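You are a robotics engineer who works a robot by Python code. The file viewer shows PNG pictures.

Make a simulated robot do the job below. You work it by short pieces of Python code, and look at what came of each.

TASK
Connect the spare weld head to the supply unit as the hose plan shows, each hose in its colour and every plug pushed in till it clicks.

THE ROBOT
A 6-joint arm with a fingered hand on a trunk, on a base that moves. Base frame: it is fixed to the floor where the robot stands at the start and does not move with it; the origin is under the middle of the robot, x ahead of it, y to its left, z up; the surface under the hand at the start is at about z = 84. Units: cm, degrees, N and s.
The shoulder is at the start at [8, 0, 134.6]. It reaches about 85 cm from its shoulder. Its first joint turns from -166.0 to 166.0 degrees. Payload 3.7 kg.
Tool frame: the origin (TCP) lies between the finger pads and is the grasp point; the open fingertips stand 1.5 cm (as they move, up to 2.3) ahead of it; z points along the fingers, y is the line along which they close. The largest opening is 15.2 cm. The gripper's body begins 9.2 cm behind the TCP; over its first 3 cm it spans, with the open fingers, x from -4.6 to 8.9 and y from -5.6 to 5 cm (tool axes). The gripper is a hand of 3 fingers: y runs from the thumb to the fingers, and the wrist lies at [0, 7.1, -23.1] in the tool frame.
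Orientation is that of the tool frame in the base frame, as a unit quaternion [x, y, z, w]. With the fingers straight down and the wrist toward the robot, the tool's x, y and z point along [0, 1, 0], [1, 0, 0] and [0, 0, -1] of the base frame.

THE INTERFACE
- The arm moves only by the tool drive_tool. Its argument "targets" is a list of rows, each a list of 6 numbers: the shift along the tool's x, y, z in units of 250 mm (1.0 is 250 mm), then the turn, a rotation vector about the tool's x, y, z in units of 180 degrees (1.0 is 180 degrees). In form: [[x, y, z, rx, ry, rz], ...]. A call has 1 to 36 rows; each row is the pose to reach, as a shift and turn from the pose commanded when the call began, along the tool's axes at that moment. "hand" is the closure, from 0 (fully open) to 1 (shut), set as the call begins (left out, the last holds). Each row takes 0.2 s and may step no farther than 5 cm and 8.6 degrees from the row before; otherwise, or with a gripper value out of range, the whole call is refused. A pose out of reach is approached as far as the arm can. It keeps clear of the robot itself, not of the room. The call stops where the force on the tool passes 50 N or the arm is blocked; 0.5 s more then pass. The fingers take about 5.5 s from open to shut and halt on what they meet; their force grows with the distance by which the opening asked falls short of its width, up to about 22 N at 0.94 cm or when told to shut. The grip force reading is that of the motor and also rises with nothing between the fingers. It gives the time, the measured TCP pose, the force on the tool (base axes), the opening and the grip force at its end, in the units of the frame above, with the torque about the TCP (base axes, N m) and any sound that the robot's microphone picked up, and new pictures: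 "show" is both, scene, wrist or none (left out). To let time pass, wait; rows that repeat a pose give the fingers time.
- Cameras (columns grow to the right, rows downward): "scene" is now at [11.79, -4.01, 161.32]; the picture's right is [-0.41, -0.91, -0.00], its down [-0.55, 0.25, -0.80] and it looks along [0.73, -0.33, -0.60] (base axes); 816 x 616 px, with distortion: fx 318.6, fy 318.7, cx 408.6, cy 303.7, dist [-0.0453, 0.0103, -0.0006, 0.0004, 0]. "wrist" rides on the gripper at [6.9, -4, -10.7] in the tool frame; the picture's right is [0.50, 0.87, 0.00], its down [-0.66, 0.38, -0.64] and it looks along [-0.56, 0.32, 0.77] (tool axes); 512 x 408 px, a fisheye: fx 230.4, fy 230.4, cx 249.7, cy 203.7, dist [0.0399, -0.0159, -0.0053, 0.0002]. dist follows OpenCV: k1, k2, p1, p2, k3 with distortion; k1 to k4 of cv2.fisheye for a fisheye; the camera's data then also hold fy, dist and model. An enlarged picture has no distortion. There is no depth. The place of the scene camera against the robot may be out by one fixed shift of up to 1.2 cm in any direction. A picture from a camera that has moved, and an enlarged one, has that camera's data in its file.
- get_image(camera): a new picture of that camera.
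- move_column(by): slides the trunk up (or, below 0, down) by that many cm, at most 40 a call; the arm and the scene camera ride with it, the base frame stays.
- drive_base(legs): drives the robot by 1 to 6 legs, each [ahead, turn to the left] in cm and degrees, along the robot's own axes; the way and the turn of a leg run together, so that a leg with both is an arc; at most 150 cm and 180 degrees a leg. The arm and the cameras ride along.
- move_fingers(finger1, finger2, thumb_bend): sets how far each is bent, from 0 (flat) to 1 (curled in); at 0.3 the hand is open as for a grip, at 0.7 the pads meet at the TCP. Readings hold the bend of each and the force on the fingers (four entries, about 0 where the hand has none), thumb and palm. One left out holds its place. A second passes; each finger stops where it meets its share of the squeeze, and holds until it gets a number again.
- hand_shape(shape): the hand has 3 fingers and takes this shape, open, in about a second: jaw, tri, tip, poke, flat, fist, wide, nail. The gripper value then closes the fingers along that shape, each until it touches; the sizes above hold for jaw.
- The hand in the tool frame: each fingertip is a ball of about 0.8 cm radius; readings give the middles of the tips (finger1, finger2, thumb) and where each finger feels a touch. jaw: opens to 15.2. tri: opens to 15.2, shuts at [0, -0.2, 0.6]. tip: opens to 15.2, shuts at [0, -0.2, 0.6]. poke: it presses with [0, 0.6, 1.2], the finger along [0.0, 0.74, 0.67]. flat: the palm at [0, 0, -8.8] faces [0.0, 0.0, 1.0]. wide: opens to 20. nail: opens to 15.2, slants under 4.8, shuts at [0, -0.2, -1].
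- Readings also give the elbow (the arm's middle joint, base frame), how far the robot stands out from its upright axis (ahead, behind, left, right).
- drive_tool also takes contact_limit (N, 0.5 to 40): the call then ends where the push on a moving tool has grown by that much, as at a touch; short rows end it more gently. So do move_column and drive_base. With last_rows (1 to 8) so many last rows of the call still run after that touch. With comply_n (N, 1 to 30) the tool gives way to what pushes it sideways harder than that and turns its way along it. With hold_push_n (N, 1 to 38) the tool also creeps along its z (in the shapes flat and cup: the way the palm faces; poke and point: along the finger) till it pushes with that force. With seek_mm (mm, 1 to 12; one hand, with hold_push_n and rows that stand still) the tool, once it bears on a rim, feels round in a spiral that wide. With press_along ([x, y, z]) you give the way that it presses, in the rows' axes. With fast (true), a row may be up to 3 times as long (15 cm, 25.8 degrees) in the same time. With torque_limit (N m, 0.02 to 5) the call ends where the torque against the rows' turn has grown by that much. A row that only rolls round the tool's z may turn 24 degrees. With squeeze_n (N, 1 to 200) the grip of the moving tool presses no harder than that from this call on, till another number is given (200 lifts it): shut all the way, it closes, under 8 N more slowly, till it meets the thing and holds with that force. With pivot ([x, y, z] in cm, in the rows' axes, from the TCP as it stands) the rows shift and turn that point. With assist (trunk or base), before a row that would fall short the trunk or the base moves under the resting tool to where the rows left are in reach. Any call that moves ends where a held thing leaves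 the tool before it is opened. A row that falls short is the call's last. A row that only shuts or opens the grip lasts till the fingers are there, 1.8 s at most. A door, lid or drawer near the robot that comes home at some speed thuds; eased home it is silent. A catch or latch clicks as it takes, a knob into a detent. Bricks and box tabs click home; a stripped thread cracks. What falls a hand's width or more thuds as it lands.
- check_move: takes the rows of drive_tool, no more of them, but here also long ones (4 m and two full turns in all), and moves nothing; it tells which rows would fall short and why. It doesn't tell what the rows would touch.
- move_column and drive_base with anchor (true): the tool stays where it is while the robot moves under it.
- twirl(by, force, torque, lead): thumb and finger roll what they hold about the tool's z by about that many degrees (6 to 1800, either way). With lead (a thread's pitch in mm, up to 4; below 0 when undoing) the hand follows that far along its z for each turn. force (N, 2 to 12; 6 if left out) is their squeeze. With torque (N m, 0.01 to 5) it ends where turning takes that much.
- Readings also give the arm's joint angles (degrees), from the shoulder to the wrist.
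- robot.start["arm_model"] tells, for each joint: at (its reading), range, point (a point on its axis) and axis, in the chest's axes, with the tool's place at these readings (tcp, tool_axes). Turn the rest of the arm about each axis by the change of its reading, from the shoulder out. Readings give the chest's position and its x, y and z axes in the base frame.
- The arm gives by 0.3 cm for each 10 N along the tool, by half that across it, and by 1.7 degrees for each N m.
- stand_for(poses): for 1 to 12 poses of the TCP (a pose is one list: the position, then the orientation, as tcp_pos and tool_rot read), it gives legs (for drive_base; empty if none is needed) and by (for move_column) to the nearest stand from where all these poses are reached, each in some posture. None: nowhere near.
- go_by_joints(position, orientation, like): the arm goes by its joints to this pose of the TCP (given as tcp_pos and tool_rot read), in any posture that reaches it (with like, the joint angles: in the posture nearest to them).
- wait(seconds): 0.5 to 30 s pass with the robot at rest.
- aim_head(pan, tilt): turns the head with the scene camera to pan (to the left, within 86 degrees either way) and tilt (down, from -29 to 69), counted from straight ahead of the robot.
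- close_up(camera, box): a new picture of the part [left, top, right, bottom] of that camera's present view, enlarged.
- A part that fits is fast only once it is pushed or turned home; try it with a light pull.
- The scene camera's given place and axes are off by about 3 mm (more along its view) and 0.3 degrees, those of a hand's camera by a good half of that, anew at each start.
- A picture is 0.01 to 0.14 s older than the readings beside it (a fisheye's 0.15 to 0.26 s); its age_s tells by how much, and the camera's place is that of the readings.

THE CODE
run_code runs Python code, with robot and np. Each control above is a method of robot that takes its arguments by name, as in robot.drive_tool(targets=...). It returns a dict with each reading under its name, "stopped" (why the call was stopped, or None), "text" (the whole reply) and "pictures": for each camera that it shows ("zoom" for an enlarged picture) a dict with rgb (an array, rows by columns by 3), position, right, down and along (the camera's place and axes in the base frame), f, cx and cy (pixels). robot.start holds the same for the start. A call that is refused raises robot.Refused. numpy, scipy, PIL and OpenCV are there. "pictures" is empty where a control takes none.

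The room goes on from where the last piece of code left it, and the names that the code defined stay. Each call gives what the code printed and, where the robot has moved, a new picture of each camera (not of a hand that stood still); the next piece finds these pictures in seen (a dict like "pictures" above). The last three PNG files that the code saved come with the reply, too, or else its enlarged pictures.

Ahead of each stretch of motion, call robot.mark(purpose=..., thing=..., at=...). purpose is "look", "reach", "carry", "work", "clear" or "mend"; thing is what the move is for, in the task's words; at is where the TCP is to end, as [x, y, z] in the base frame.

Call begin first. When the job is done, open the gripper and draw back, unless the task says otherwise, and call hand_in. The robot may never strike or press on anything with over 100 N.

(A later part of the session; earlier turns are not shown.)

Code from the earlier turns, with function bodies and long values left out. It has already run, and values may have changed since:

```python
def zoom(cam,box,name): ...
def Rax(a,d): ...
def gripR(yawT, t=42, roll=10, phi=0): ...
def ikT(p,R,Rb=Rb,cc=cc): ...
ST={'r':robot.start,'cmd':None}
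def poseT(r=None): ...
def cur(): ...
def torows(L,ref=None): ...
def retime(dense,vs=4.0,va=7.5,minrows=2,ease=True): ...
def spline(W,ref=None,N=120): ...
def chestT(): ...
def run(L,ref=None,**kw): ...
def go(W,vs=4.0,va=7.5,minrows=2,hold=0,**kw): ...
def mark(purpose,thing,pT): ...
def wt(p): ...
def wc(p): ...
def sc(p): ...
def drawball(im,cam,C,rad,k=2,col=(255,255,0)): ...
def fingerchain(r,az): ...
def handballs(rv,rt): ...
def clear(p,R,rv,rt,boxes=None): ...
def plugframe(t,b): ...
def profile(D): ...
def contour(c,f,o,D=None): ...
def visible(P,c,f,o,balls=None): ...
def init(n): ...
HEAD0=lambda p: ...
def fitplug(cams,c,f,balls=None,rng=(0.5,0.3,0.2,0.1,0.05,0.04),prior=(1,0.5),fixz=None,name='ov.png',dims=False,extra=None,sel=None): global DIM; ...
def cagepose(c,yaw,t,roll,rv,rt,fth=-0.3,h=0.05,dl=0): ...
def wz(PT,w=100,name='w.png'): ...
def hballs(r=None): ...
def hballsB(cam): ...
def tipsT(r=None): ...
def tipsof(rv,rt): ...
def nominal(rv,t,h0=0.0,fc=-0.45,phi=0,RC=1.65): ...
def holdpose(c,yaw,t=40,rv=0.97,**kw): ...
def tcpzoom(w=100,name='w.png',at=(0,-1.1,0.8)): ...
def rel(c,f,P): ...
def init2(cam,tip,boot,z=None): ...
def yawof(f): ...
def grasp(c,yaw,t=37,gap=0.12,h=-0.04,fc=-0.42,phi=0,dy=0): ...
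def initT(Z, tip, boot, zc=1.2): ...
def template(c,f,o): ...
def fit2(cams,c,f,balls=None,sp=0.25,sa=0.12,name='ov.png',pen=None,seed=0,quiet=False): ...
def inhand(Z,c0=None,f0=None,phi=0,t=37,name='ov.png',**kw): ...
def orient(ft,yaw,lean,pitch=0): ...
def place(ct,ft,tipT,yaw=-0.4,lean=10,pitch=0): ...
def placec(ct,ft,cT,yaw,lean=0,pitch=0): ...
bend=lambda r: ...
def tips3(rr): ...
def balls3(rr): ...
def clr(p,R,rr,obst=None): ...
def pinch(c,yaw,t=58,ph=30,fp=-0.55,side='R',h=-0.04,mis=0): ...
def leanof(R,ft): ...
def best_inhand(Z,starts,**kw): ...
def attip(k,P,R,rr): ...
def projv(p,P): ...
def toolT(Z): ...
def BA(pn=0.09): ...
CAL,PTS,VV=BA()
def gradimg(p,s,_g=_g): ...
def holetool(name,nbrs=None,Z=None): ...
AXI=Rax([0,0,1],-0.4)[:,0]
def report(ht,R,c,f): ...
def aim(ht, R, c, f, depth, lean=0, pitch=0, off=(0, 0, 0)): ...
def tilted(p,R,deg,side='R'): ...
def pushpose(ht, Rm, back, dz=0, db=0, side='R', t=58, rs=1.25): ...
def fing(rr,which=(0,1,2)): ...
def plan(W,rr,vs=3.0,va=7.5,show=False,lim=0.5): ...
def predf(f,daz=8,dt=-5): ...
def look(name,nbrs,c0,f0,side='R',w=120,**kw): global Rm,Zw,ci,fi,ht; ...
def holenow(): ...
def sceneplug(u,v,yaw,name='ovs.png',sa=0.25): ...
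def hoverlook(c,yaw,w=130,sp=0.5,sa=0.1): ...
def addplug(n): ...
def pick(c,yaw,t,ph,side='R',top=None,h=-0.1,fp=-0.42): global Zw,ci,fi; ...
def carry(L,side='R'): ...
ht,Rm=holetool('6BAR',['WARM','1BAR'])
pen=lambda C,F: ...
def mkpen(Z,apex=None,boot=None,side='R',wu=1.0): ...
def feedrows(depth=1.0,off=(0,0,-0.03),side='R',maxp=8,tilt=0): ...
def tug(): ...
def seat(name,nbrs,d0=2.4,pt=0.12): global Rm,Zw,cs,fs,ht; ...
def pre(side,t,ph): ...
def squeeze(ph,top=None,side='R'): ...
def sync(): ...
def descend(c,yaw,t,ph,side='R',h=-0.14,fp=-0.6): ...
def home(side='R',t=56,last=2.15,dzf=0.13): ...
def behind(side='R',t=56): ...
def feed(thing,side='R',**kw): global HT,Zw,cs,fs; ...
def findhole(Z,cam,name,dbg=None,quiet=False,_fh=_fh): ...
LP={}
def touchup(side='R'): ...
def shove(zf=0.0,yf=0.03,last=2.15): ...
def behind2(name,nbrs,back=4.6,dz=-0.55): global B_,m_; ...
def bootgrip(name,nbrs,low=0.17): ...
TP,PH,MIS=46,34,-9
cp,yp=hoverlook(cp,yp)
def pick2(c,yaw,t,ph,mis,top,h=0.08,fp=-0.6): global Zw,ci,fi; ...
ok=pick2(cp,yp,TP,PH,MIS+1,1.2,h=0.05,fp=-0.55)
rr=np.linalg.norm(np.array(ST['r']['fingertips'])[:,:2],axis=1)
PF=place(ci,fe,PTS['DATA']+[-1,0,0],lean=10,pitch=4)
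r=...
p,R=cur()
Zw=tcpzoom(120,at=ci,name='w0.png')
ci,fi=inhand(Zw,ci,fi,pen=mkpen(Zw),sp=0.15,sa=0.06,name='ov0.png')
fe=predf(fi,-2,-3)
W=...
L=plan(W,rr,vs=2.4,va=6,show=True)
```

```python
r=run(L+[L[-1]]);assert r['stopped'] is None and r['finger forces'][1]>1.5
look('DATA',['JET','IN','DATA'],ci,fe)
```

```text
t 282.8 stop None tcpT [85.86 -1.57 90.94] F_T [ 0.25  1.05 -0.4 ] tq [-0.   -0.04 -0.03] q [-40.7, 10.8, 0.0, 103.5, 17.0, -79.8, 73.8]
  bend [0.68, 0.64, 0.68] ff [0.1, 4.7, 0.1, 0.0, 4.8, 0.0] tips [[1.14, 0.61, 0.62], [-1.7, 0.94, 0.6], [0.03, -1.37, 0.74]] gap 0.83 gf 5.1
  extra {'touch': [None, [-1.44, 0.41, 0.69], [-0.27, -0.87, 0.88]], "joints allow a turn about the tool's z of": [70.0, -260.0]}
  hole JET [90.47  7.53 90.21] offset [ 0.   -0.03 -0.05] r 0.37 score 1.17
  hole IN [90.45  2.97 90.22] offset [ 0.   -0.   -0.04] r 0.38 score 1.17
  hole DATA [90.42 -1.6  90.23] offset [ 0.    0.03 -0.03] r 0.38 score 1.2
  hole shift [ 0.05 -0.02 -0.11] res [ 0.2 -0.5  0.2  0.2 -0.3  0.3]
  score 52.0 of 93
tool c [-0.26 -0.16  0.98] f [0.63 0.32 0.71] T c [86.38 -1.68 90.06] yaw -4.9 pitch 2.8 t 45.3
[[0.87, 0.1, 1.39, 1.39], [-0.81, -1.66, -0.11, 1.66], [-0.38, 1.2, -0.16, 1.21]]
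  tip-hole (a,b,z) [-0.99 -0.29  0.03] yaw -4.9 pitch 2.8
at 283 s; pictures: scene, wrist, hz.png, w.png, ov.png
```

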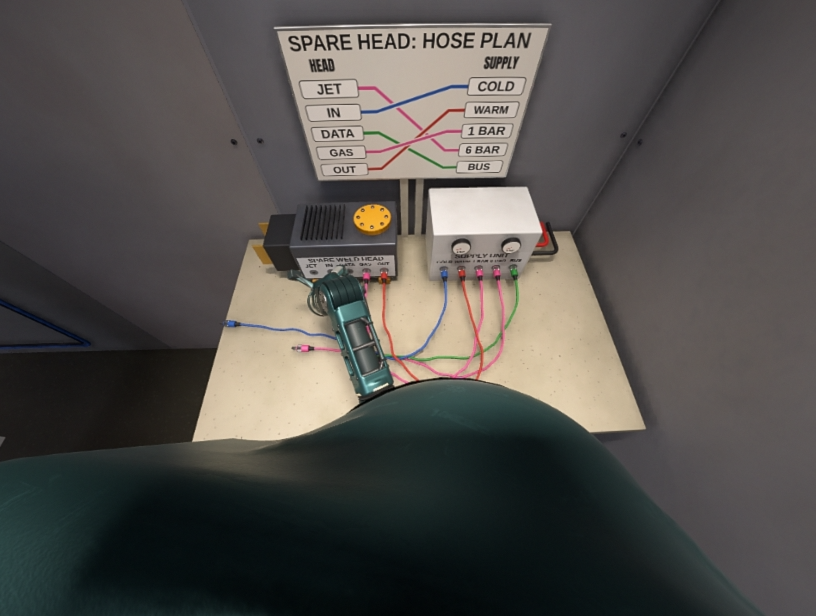

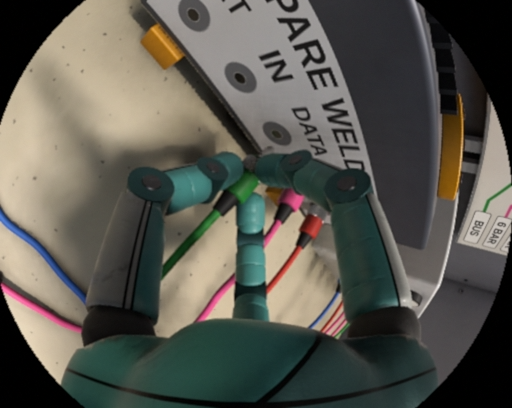

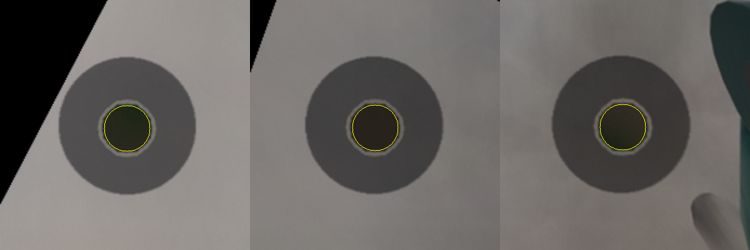

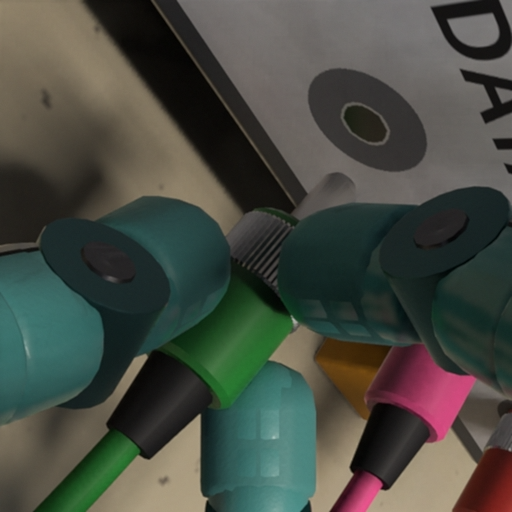

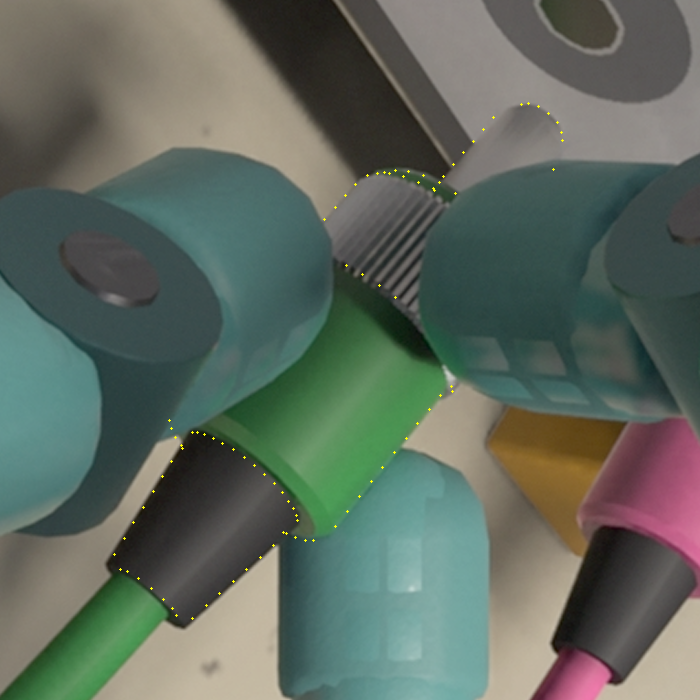

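```python
def refine(n=3,wu=3):
    global ci,fi
    out=[]
    for k in range(n):
        Z=tcpzoom(100,at=ci+0.3*fi);c,f=fit2([wt(Z)],ci,fi,balls=hballs(),name=None,sp=0.15,sa=0.06,pen=mkpen(Z,wu=wu),seed=k+1,quiet=True);report(ht,Rm,c,f);out.append(np.r_[c,f])
    m=np.mean(out,0);ci=m[:3];fi=m[3:]/np.linalg.norm(m[3:]);q=rel(Rm@ci,Rm@fi,np.array(ST['r']['fingertips'])@Rm.T);print(q.round(2).tolist())
refine()
rr=np.linalg.norm(np.array(ST['r']['fingertips'])[:,:2],axis=1)
kw=dict(depth=1.02,off=(0,0.02,0.04),tilt=4,maxp=5)
Lf=feedrows(**kw);C_=[clr(p,R,rr) for p,R in Lf];print([c[:2] for c in C_][-5:])
```

```text
tip-hole (a,b,z) [-0.98 -0.32  0.03] yaw -4.8 pitch 3.2
  tip-hole (a,b,z) [-0.98 -0.34  0.02] yaw -4.9 pitch 3.2
  tip-hole (a,b,z) [-0.98 -0.34  0.02] yaw -4.8 pitch 3.2
[[0.86, 0.14, 1.41], [-0.83, -1.62, -0.08], [-0.4, 1.24, -0.13]]
[['bootGAS', 0.62], ['bootGAS', 0.55], ['bootGAS', 0.48], ['bootGAS', 0.4], ['bootGAS', 0.4]]
at 283 s; pictures: w.png
```

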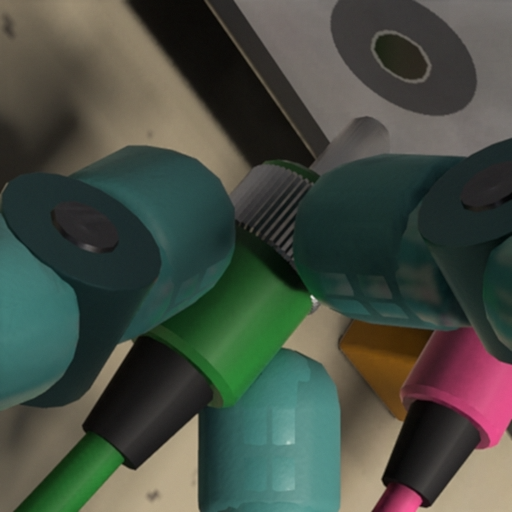

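```python
ok=feed('green hose plug into DATA',**kw);print(ok)
```

```text
t 285.6 stop None tcpT [87.78 -1.58 91.24] F_T [-1.63  0.36 -1.7 ] tq [-0.01  0.01 -0.04] q [-38.8, 11.3, 0.0, 100.9, 19.4, -76.5, 65.7]
  bend [0.68, 0.64, 0.68] ff [0.1, 4.1, 0.0, 0.1, 4.5, 0.0] tips [[1.14, 0.61, 0.62], [-1.7, 0.94, 0.6], [0.03, -1.37, 0.74]] gap 0.81 gf 4.3
  extra {'touch': [None, [-1.26, 0.42, 0.68], [-0.28, -0.86, 0.77]], "joints allow a turn about the tool's z of": [70.0, -260.0]}
  score 48.5 of 95
tool c [-0.63 -0.33  0.82] f [0.54 0.31 0.78] T c [87.99 -1.7  90.18] yaw -2.8 pitch 0.6 t 51.7
[[1.08, 0.2, 1.69, 1.7], [-0.36, -1.63, 0.03, 1.63], [-0.04, 1.24, 0.0, 1.24]]
  tip-hole (a,b,z) [ 0.52 -0.11 -0.05] yaw -2.7 pitch 0.5
True
at 286 s; pictures: scene, wrist, w0.png, ov0.png
```

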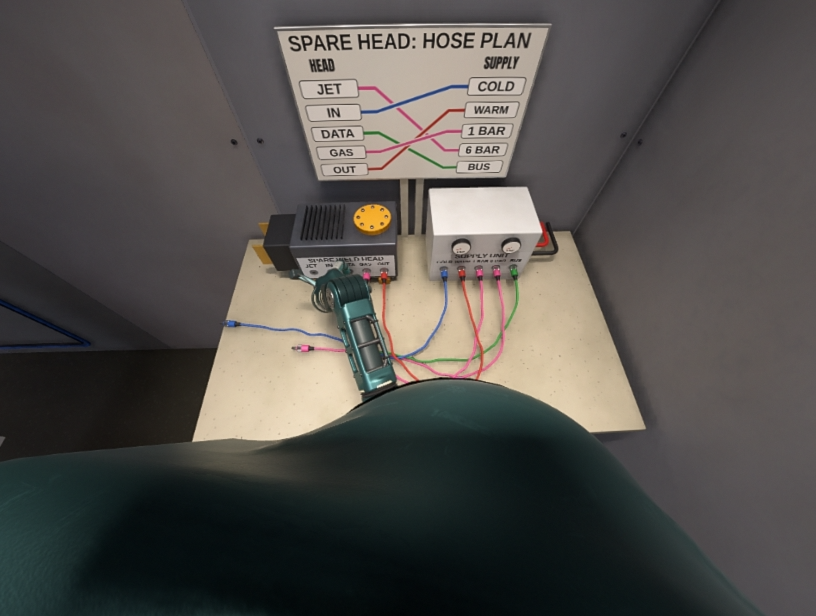

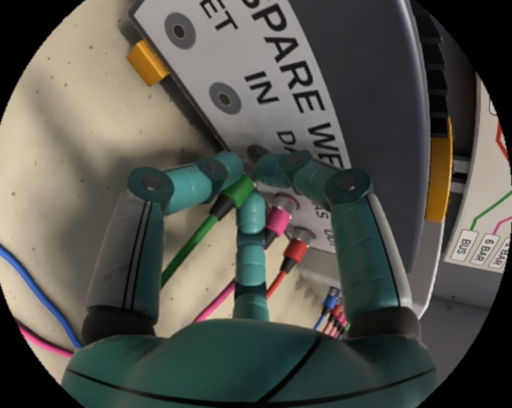

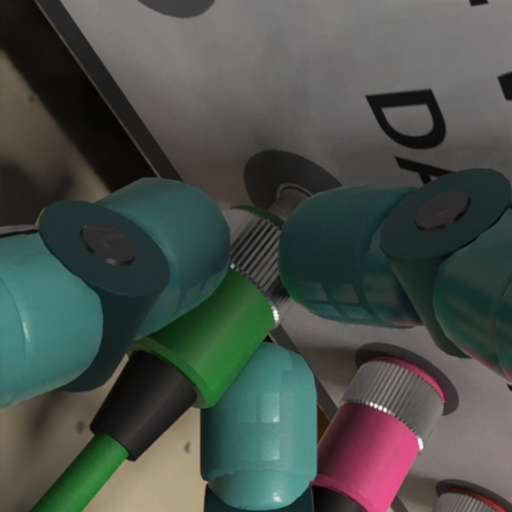

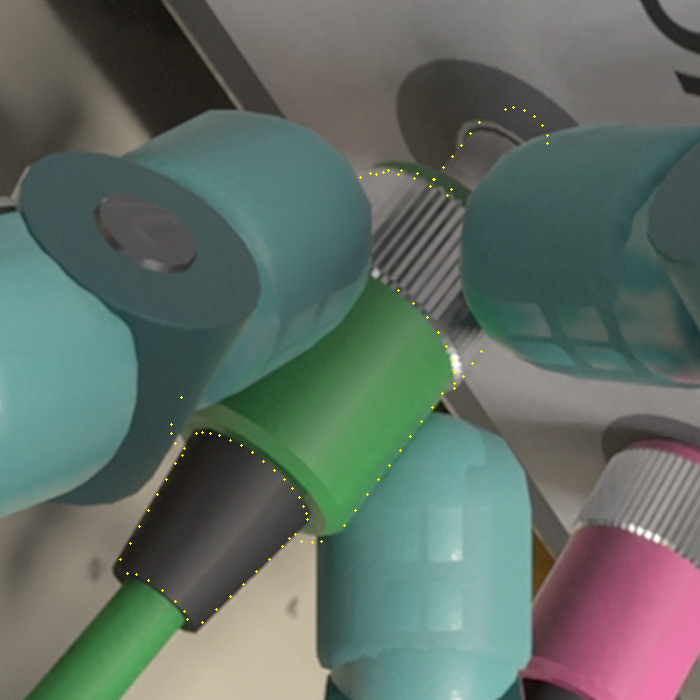

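```python
def behind2(name,nbrs,back=4.7,dz=-0.66):
    global B_,m_
    T=np.linalg.norm(np.array(ST['r']['fingertips'])[:,:2],axis=1)
    fing([1.65,max(T[1]+0.33,1.9),max(T[2]+0.38,2.0)]);h,R=holenow();p0,R0=cur()
    r=go([(p0-1.5*AXI+[0,0,-0.1],R0),pushpose(h,R,back,dz=dz,t=56)],vs=0.8,va=5,hold=1)
    ST['busy']=name;e=seat(name,nbrs,pt=0.09,d0=2.3)
    B_=Rm@(cs-2.42*fs-ht);tp=tips3([1.25]*3);m_=Rm@((tp[1]+tp[2])/2+[0,0,0.08]-ht);print('boot',B_,'tips would close at',m_);return e
e=behind2('DATA',['JET','IN','DATA'],back=4.75)
```

```text
t 286.8 stop None tcpT [87.81 -1.58 91.23] F_T [ 0.16 -1.01  0.3 ] tq [0.04 0.03 0.  ] q [-38.8, 11.3, 0.0, 100.9, 19.3, -76.5, 65.7]
  bend [0.65, 0.62, 0.63] ff [0.0, 0.0, 0.0, 0.1, 0.0, 0.0] tips [[1.57, 0.85, 0.65], [-2.17, 1.11, 0.67], [0.02, -2.25, 0.61]] gap 1.97 gf 0.1
  extra {'mean force': [-0.18, 0.29, 0.1]}
t 288.4 stop None tcpT [85.5  -1.64 90.31] F_T [0.06 0.13 1.1 ] tq [-0.    0.01 -0.01] q [-37.3, 4.5, 0.0, 105.0, 24.8, -70.6, 60.0]
  bend [0.65, 0.62, 0.63] ff [0.0, 0.1, 0.0, 0.0, 0.1, 0.0] tips [[1.57, 0.85, 0.65], [-2.07, 1.1, 0.57], [0.02, -2.25, 0.61]] gap 1.97 gf 0.0
  extra {"joints allow a turn about the tool's z of": [70.0, -260.0]}
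  hole JET [90.47  7.61 90.  ] offset [ 0.    0.04 -0.26] r 0.38 score 1.17
  hole IN [90.45  2.99 89.99] offset [ 0.    0.02 -0.26] r 0.38 score 1.18
  ring DATA [90.42 -1.61 89.99] offset [ 0.    0.02 -0.26] r 1.11 score 0.51
  hole shift [-0.04  0.04 -0.23] res [-0.  -0.1 -0.  -0.3  0.4  0.4]
  score 66.8 of 118
tool c [0.98 0.5  2.44] f [0.53 0.31 0.79] T c [88.14 -1.61 89.85] yaw -0.7 pitch 3.6 t 52.2
[[-0.99, -0.01, 1.64, 1.64], [-2.9, -2.06, -0.7, 2.17], [-2.8, 1.89, -0.63, 1.99]]
  tip-hole (a,b,z) [0.62 0.03 0.02] yaw -0.8 pitch 3.6
boot [-4.73  0.1  -0.32] tips would close at [-4.72  0.04 -0.62]
at 288 s; pictures: scene, wrist, hz.png, w.png, ov.png
```

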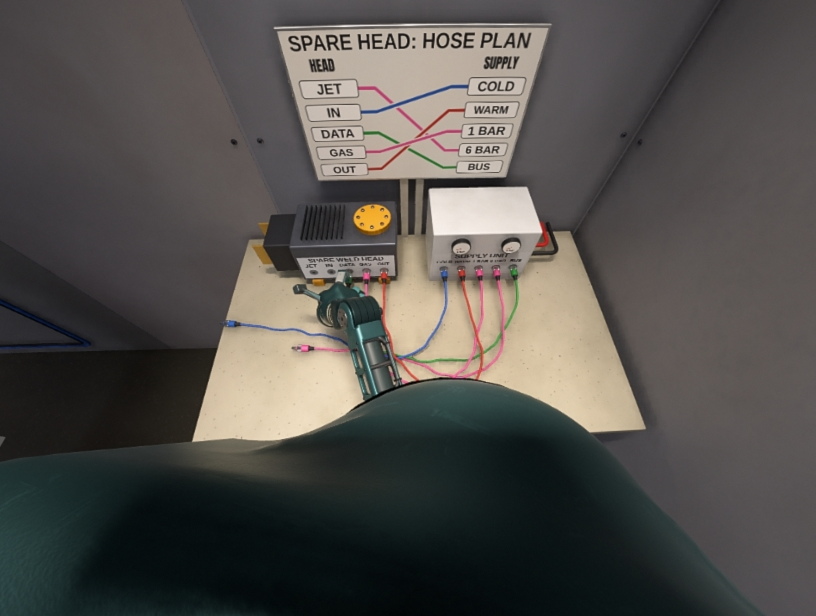

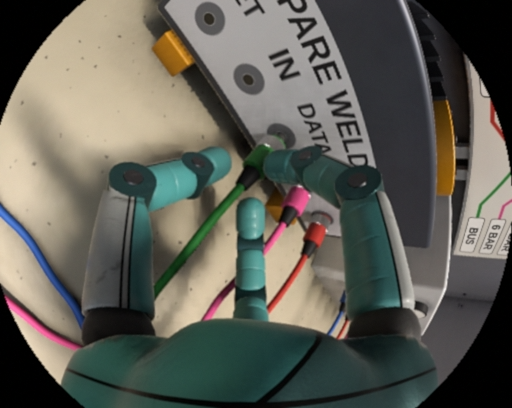

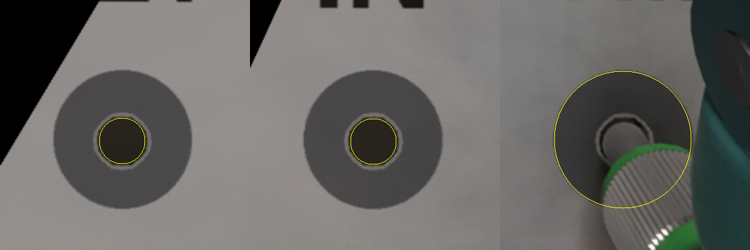

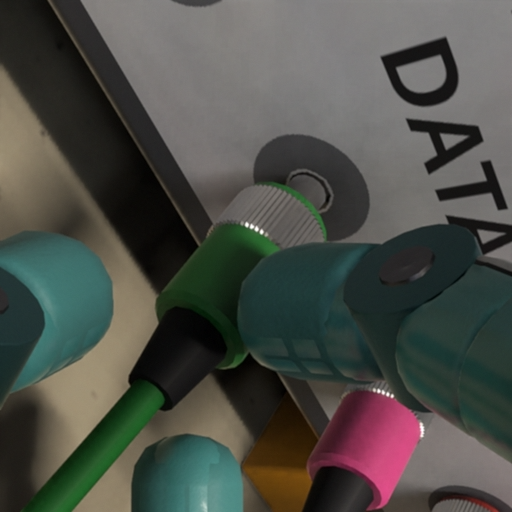

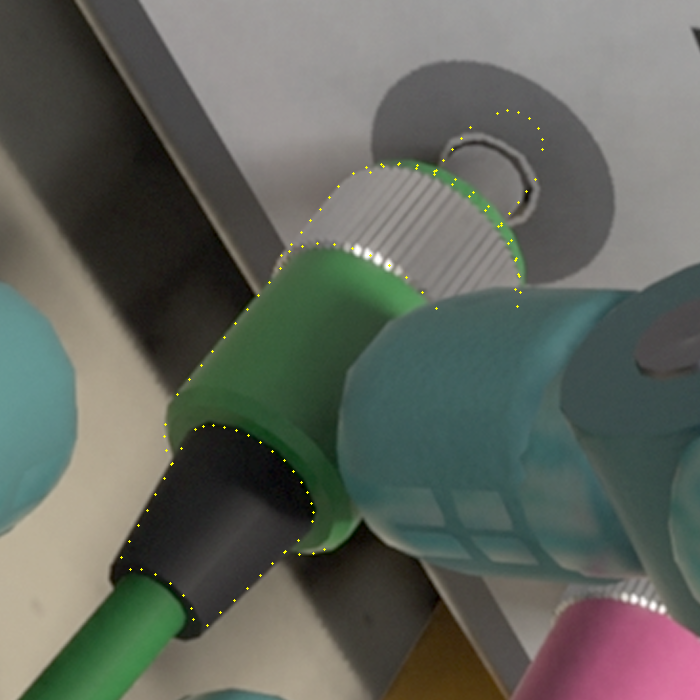

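```python
u,dzb=bootgrip('DATA',['JET','IN','DATA'])
if u is not None and u>-0.12 and dzb<0.1: r=shove(zf=-0.05)
```

```text
t 289.7 stop None tcpT [85.52 -1.62 90.32] F_T [-0.08 -0.35 -1.  ] tq [-0.02  0.02 -0.02] q [-37.3, 4.5, 0.0, 105.0, 24.8, -70.6, 60.0]
  bend [0.65, 0.66, 0.69] ff [0.0, 0.7, 0.0, 0.0, 0.9, 0.0] tips [[1.57, 0.85, 0.65], [-1.23, 0.85, 0.59], [0.07, -1.11, 0.73]] gap 1.05 gf 0.9
  extra {'mean force': [-0.16, 0.2, 0.1], 'touch': [None, [-0.76, 0.37, 0.54], [-0.28, -0.41, 0.77]]}
  touch offsets [[0.06, 0.65, 0.16], [0.05, -0.78, 0.02]]
  hole JET [90.47  7.6  90.05] offset [ 0.    0.03 -0.21] r 0.38 score 1.17
  hole IN [90.45  2.97 90.06] offset [ 0.  -0.  -0.2] r 0.38 score 1.17
  ring DATA [90.42 -1.65 90.07] offset [ 0.   -0.03 -0.19] r 1.11 score 0.48
  hole shift [-0.08  0.01 -0.13] res [ 0.4 -0.2  0.2 -0.2 -0.4  0.3]
  score 55.1 of 100
tool c [1.01 0.59 2.3 ] f [0.52 0.3  0.8 ] T c [88.08 -1.64 89.99] yaw -0.2 pitch 2.6 t 53.2
[[-0.95, 0.06, 1.48, 1.48], [-2.46, -1.34, -0.42, 1.41], [-2.25, 1.0, -0.39, 1.08]]
  tip-hole (a,b,z) [0.58 0.03 0.02] yaw -0.3 pitch 2.6
boot [-4.77  0.06 -0.23] tips [-4.68 -0.11 -0.63] u 0.09143942045215929
t 292.6 stop None tcpT [86.94 -1.31 90.73] F_T [-16.75   0.28  -2.3 ] tq [0.   0.14 0.  ] q [-36.6, 8.0, 0.0, 101.5, 25.3, -71.8, 59.9]
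  bend [0.65, 0.66, 0.7] ff [0.1, 7.9, 0.1, 0.0, 9.3, 0.1] tips [[1.57, 0.85, 0.65], [-1.43, 0.8, 0.72], [-0.04, -0.93, 0.69]] gap 0.95 gf 8.3
  extra {'touch': [None, [-0.9, 0.81, 1.03], [0.03, -0.64, 1.0]], "joints allow a turn about the tool's z of": [70.0, -260.0], 'heard': 'snap'}
SNAP
at 293 s; pictures: scene, wrist, w.png, ov.png, w1.png
```

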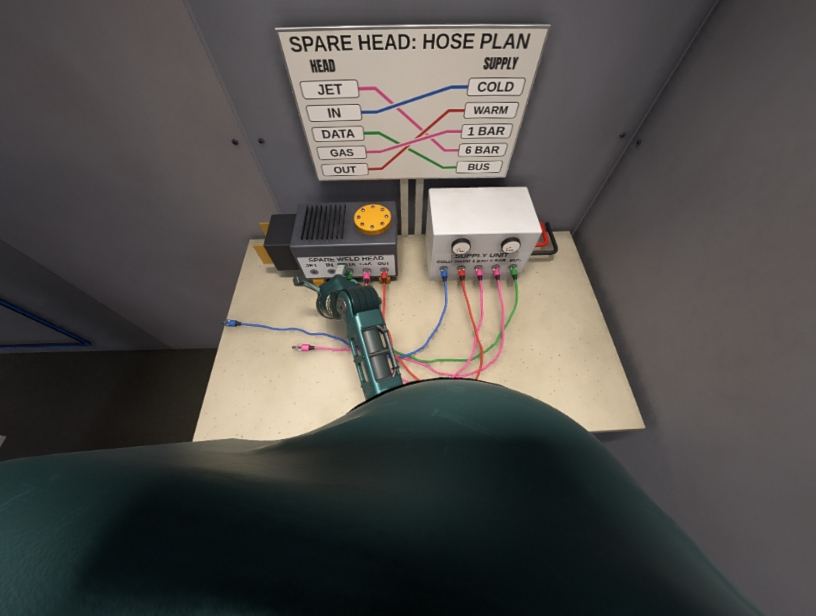

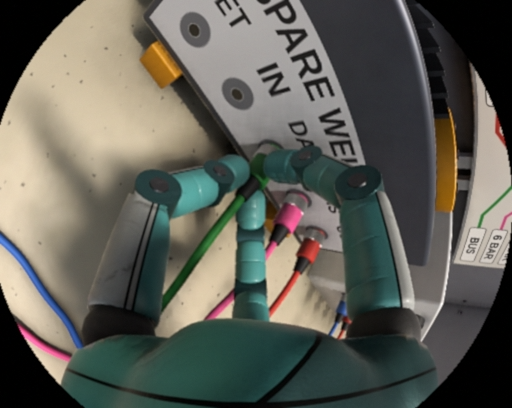

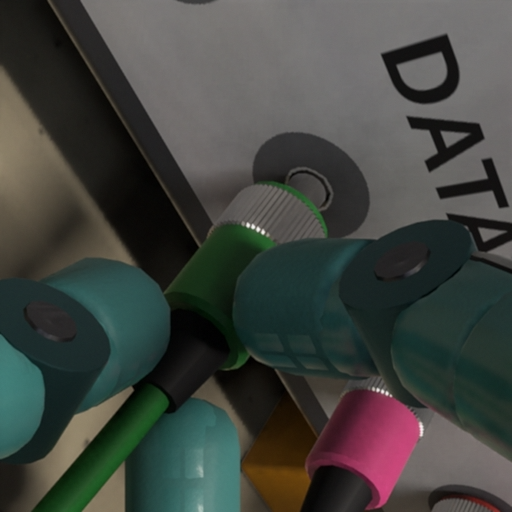

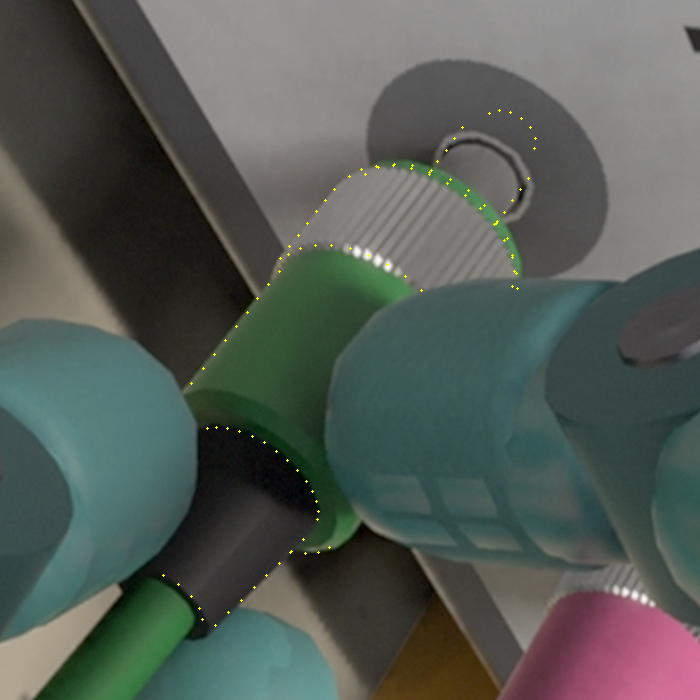

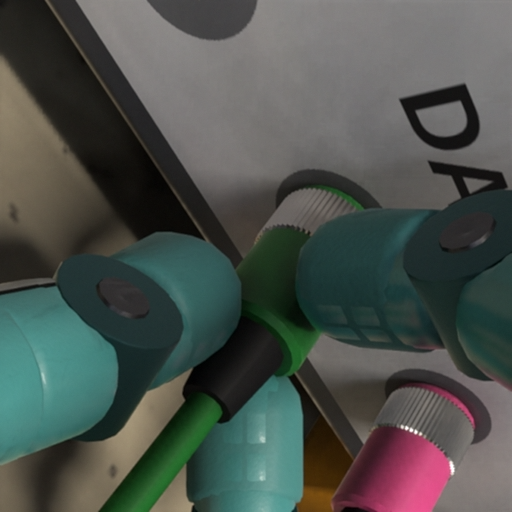

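```python
r=tug()
if r['stopped']: sync()
addplug('DATA');ST['busy']=None
LP['p1']=sceneplug(303,349,88,name=None);LP['blue']=sceneplug(232,324,85,name='ovs.png')
Rb_,cc_=chestT();c,y=LP['blue']
for t,ph,mis in ((52,28,0),(50,30,-4),(50,30,-8),(48,32,-8),(48,34,-10),(50,34,-10)):
    pG,RG,_=pinch(c+[-0.3,-0.3,0],y,t,ph,fp=-0.55,h=0.05,mis=mis);ro=pre('R',t,ph)
    print(t,ph,mis,clr(pG,RG,ro),[(dz,float(round(ikT(pG,RG,Rb_,cc_+[0,0,dz])[1],1)),round(ikT(pG+[0,0,2],RG,Rb_,cc_+[0,0,dz])[0][5])) for dz in (0,-4,-8)])
c,y=LP['p1']
for t,ph,mis in ((52,28,0),(50,30,-4),(50,30,-8),(54,26,-10),(50,34,-10)):
    pG,RG,_=pinch(c+[-0.1,-0.25,0],y,t,ph,fp=-0.55,h=0.05,mis=mis);ro=pre('R',t,ph)
    print(t,ph,mis,clr(pG,RG,ro),[(dz,float(round(ikT(pG,RG,Rb_,cc_+[0,0,dz])[1],1)),round(ikT(pG+[0,0,2],RG,Rb_,cc_+[0,0,dz])[0][5])) for dz in (0,4,8,11)])
zoom('scene',[205,250,445,430],'s.png')
```

```text
t 294.1 stop None tcpT [86.46 -1.49 91.02] F_T [ 1.4  -0.33  0.5 ] tq [ 0.01 -0.02  0.03] q [-37.0, 6.4, 0.0, 103.9, 24.8, -71.4, 60.1]
  bend [0.65, 0.66, 0.69] ff [0.1, 2.8, 0.0, 0.1, 2.1, 0.0] tips [[1.57, 0.85, 0.65], [-1.43, 0.8, 0.72], [0.03, -1.02, 0.56]] gap 0.96 gf 1.7
  extra {'touch': [None, [-0.91, 0.26, 0.77], [-0.34, -0.53, 0.81]], "joints allow a turn about the tool's z of": [70.0, -260.0]}
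  score 102.5 of 144
[71.49  9.41 84.97] 86.69825688859991
  score 90.5 of 142
[79.04 29.27 84.97] 82.46333455792318
52 28 0 ['head', 3.01, 48, 0.01] [(0, 62.0, -84), (-4, 60.1, -97), (-8, 58.4, -105)]
50 30 -4 ['head', 4.49, 48, 0.01] [(0, 61.0, -89), (-4, 59.1, -98), (-8, 57.4, -105)]
50 30 -8 ['head', 5.54, 48, 0.01] [(0, 60.1, -89), (-4, 58.2, -97), (-8, 56.4, -103)]
48 32 -8 ['head', 5.91, 48, 0.01] [(0, 60.2, -90), (-4, 58.3, -98), (-8, 56.6, -105)]
48 34 -10 ['head', 6.68, 48, 0.01] [(0, 59.6, -90), (-4, 57.7, -98), (-8, 56.0, -105)]
50 34 -10 ['head', 6.62, 48, 0.01] [(0, 59.4, -90), (-4, 57.5, -97), (-8, 55.7, -103)]
52 28 0 ['head', 8.9, 48, 0.01] [(0, 51.0, -124), (4, 53.6, -118), (8, 56.3, -110), (11, 58.5, -103)]
50 30 -4 ['head', 10.33, 48, 0.01] [(0, 49.7, -123), (4, 52.3, -117), (8, 55.0, -109), (11, 57.2, -103)]
50 30 -8 ['bootDATA', 11.16, 19, 0.01] [(0, 48.8, -121), (4, 51.4, -115), (8, 54.2, -108), (11, 56.4, -102)]
54 26 -10 ['bootDATA', 11.49, 19, 0.01] [(0, 49.1, -118), (4, 51.9, -112), (8, 54.7, -105), (11, 57.0, -100)]
50 34 -10 ['bootDATA', 11.24, 19, 0.01] [(0, 47.9, -120), (4, 50.5, -114), (8, 53.4, -107), (11, 55.6, -101)]
at 294 s; pictures: scene, wrist, w2.png, ovs.png, s.png
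```

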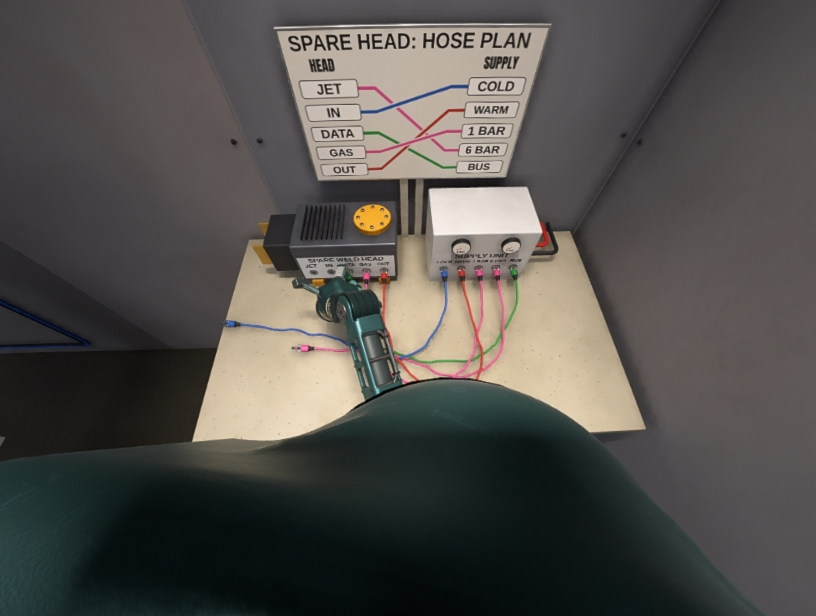

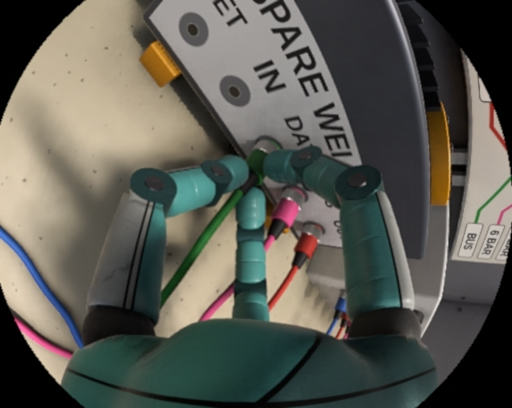

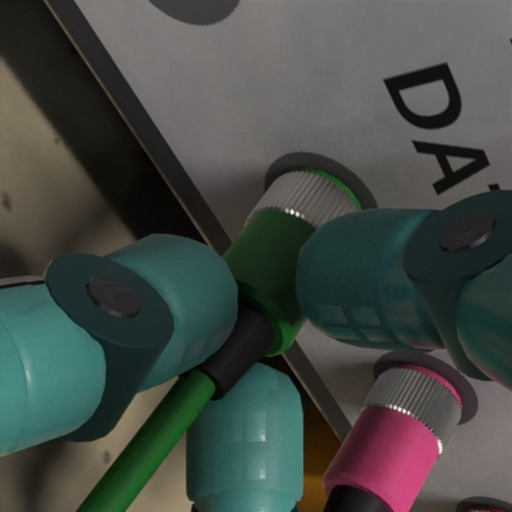

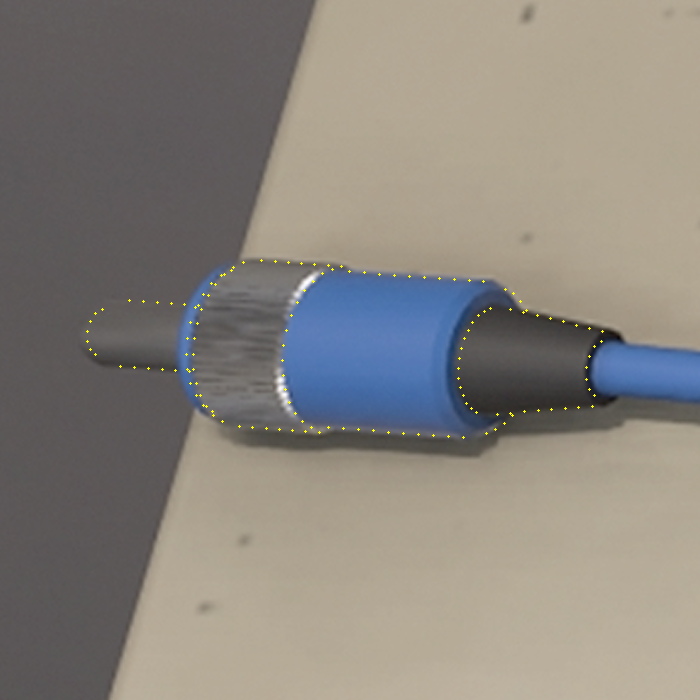

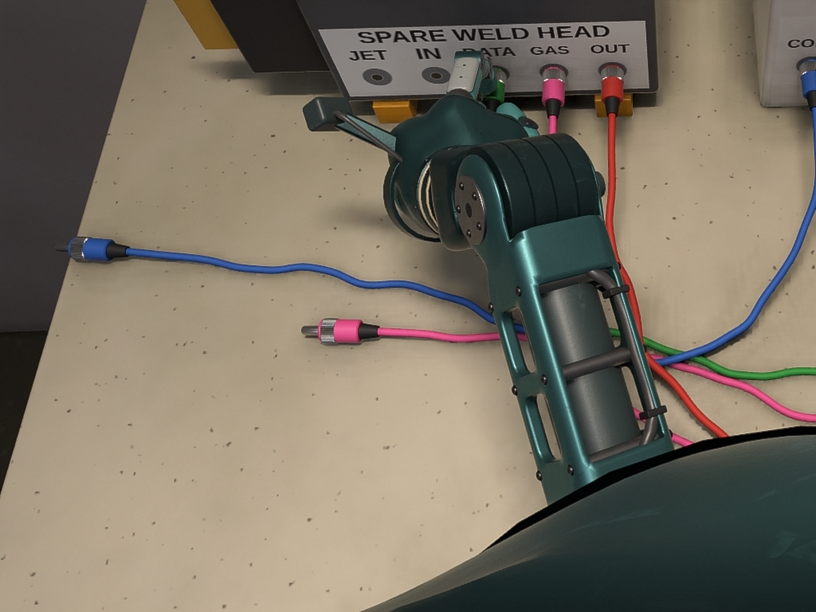

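```python
TP,PH,MIS=50,32,-9
cp,yp=LP['blue'];cp=cp+[-0.25,-0.25,0];ro=pre('R',TP,PH)
pG,RG,_=pinch(cp,yp,TP,PH,fp=-0.55,h=-0.1,side='R',mis=MIS);p,R=cur();print(clr(pG,RG,ro),ikT(pG,RG,*chestT()))
W=[(p+[-1.6,0,2.8],R),([81.5,8,95],gripR(20,t=54,roll=0,phi=31)),([79,23,92.5],gripR(58,t=51,roll=0,phi=32)),(pG+[0,0,3.5],RG),(pG+[0,0,1.6],RG)]
L=plan(W,ro,vs=4,lim=0.2);print(ST['ok'])
tx=robot.check_move(targets=torows(L+[(pG,RG),(pG+[0.3,0.3,-0.2],RG)]))['text'];print(tx)
if ST['ok'] and 'would fall short' not in tx:
    mark('clear','green hose plug in DATA',W[0][0]);fing(ro)
    mark('reach','free plug of the blue hose',pG);r=run(L+[L[-1]])
    cp,yp=hoverlook(cp,yp)
```

```text
['head', 5.99, 48, -0.14] (array([-54.94,  45.01,   0.  ,  32.24,  41.26, -83.6 ,  -3.16]), np.float64(59.911449805460585))
rows 14 box ['bootDATA', 0.58, 29] row 0 table 1.46 q4 115.0 q5 24.0 42.0 q6 -97.0 -74.0 q7 1.0 64.0 D 59.1 elbow 101 dq 14.0
True
every row is in reach
fingertips at the last pose, as now bent (base frame): [[84.9, 0.9, 86.6], [85.1, -1.2, 84.6], [83.4, 0.2, 84.9]]
t 295.0 stop None tcpT [86.34 -1.53 90.9 ] F_T [-0.34 -0.23  0.4 ] tq [-0.01 -0.03  0.01] q [-37.0, 6.3, 0.0, 104.0, 24.8, -71.5, 60.1]
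  bend [0.66, 0.63, 0.64] ff [0.1, 0.1, 0.0, 0.1, 0.0, 0.0] tips [[1.44, 0.81, 0.68], [-1.89, 1.12, 0.62], [0.0, -1.85, 0.7]] gap 1.54 gf 0.0
  extra {'mean force': [-0.17, -0.07, 0.17]}
t 298.4 stop None tcpT [78.37 28.56 87.37] F_T [ 0.56 -0.65  0.2 ] tq [0.01 0.   0.01] q [-54.9, 43.1, 0.0, 39.4, 41.0, -87.8, 0.4]
  bend [0.66, 0.62, 0.64] ff [0.0, 0.0, 0.0, 0.0, 0.0, 0.0] tips [[1.44, 0.81, 0.68], [-1.88, 1.11, 0.57], [0.06, -2.02, 0.58]] gap 1.57 gf 0.1
  extra {"joints allow a turn about the tool's z of": [150.0, -180.0]}
  score 74.8 of 119
tool c [-1.38 -0.7   1.95] f [0.62 0.19 0.76] T c [78.65 29.   84.93] yaw 83.1 pitch -0.2 t 49.2
[[1.09, 0.03, 3.27, 3.27], [-1.01, -1.65, 1.29, 2.1], [-0.4, 1.98, 1.28, 2.36]]
  plug (command frame) [79.08 29.17 84.92] yaw 83.0
at 298 s; pictures: scene, wrist, w.png, ov.png
```

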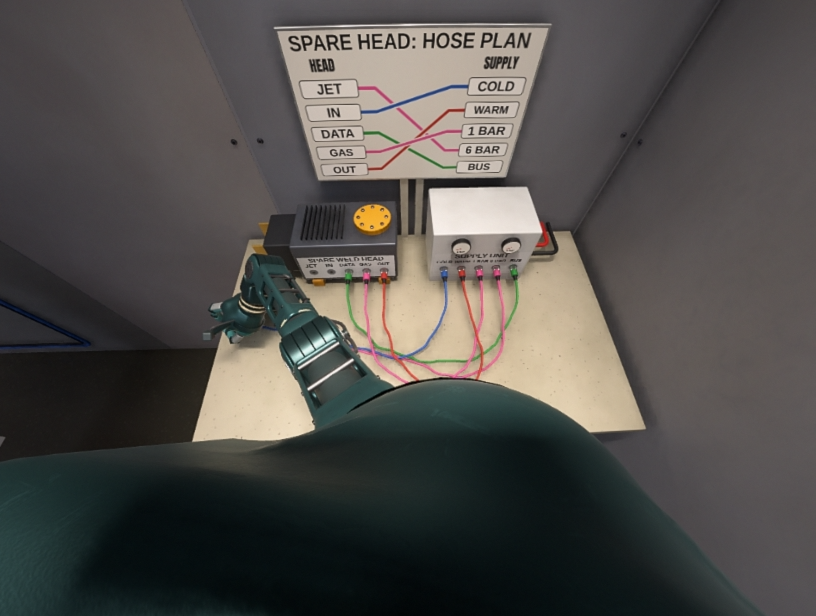

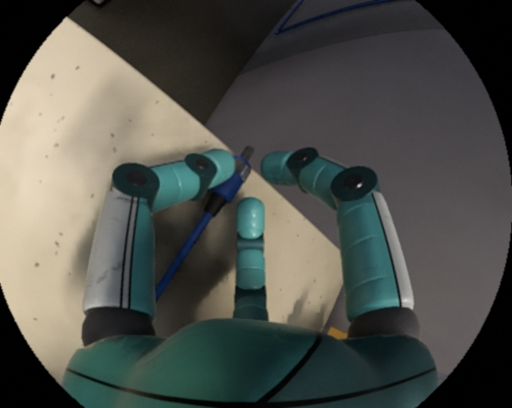

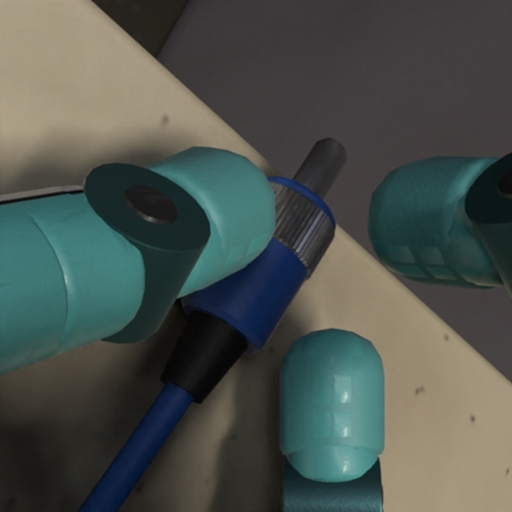

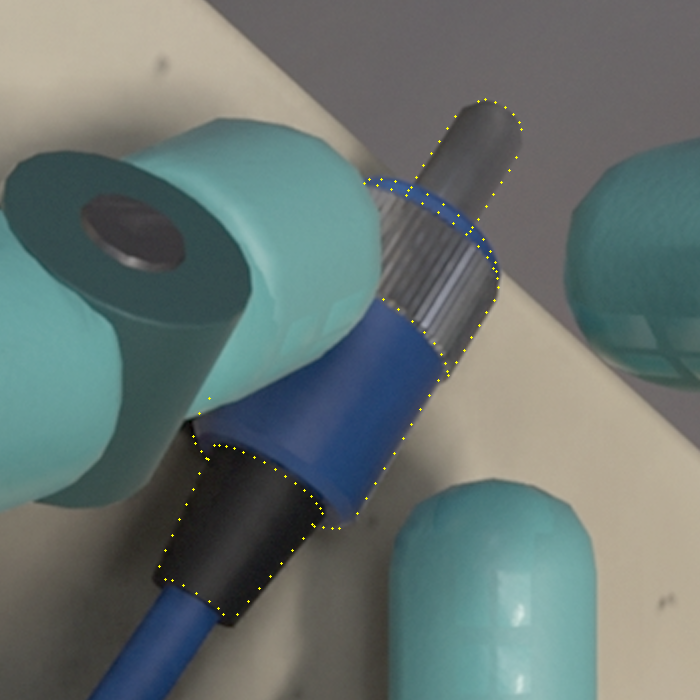

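```python
ok=pick2(cp,yp,TP,PH,MIS-0.5,1.1,h=0.08,fp=-0.5);print(ok)
```

```text
['head', 5.76, 48, 0.04]
t 300.1 stop None tcpT [78.91 28.78 86.25] F_T [ 0.35 -0.08  2.6 ] tq [-0.    0.03  0.01] q [-54.9, 47.5, 0.0, 27.1, 41.5, -81.9, -4.8]
  bend [0.66, 0.62, 0.64] ff [0.0, 0.3, 0.0, 0.0, 2.4, 0.1] tips [[1.44, 0.81, 0.68], [-2.07, 1.21, 0.56], [-0.03, -1.92, 0.67]] gap 1.52 gf 1.7
  extra {'touch': [None, None, [-0.58, -2.0, 1.61]], "joints allow a turn about the tool's z of": [70.0, -180.0]}
t 301.4 stop None tcpT [78.8  28.78 86.09] F_T [ 1.03 -0.47  0.4 ] tq [-0.01  0.01 -0.02] q [-54.9, 47.5, 0.0, 27.0, 41.5, -81.8, -4.8]
  bend [0.68, 0.64, 0.64] ff [0.0, 1.1, 0.1, 0.1, 1.8, 0.0] tips [[1.11, 0.58, 0.5], [-1.56, 0.85, 0.73], [0.04, -1.83, 0.58]] gap 1.14 gf 1.2
  extra {'mean force': [-0.38, -0.21, 1.64], 'touch': [None, [-1.39, 0.24, 0.83], [-0.41, -1.44, 1.11]]}
  touch offsets [[-0.59, 0.14, -0.2], [0.63, 0.12, -0.48]]
  score 58.1 of 108
tool c [-0.43 -0.4   0.81] f [0.62 0.19 0.76] T c [78.76 29.05 85.13] yaw 82.9 pitch -0.5 t 49.4
[[0.91, -0.17, 1.6, 1.61], [-0.52, -1.59, -0.18, 1.6], [-0.16, 1.51, -0.12, 1.52]]
True
at 301 s; pictures: scene, wrist, w0.png, ov0.png
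```

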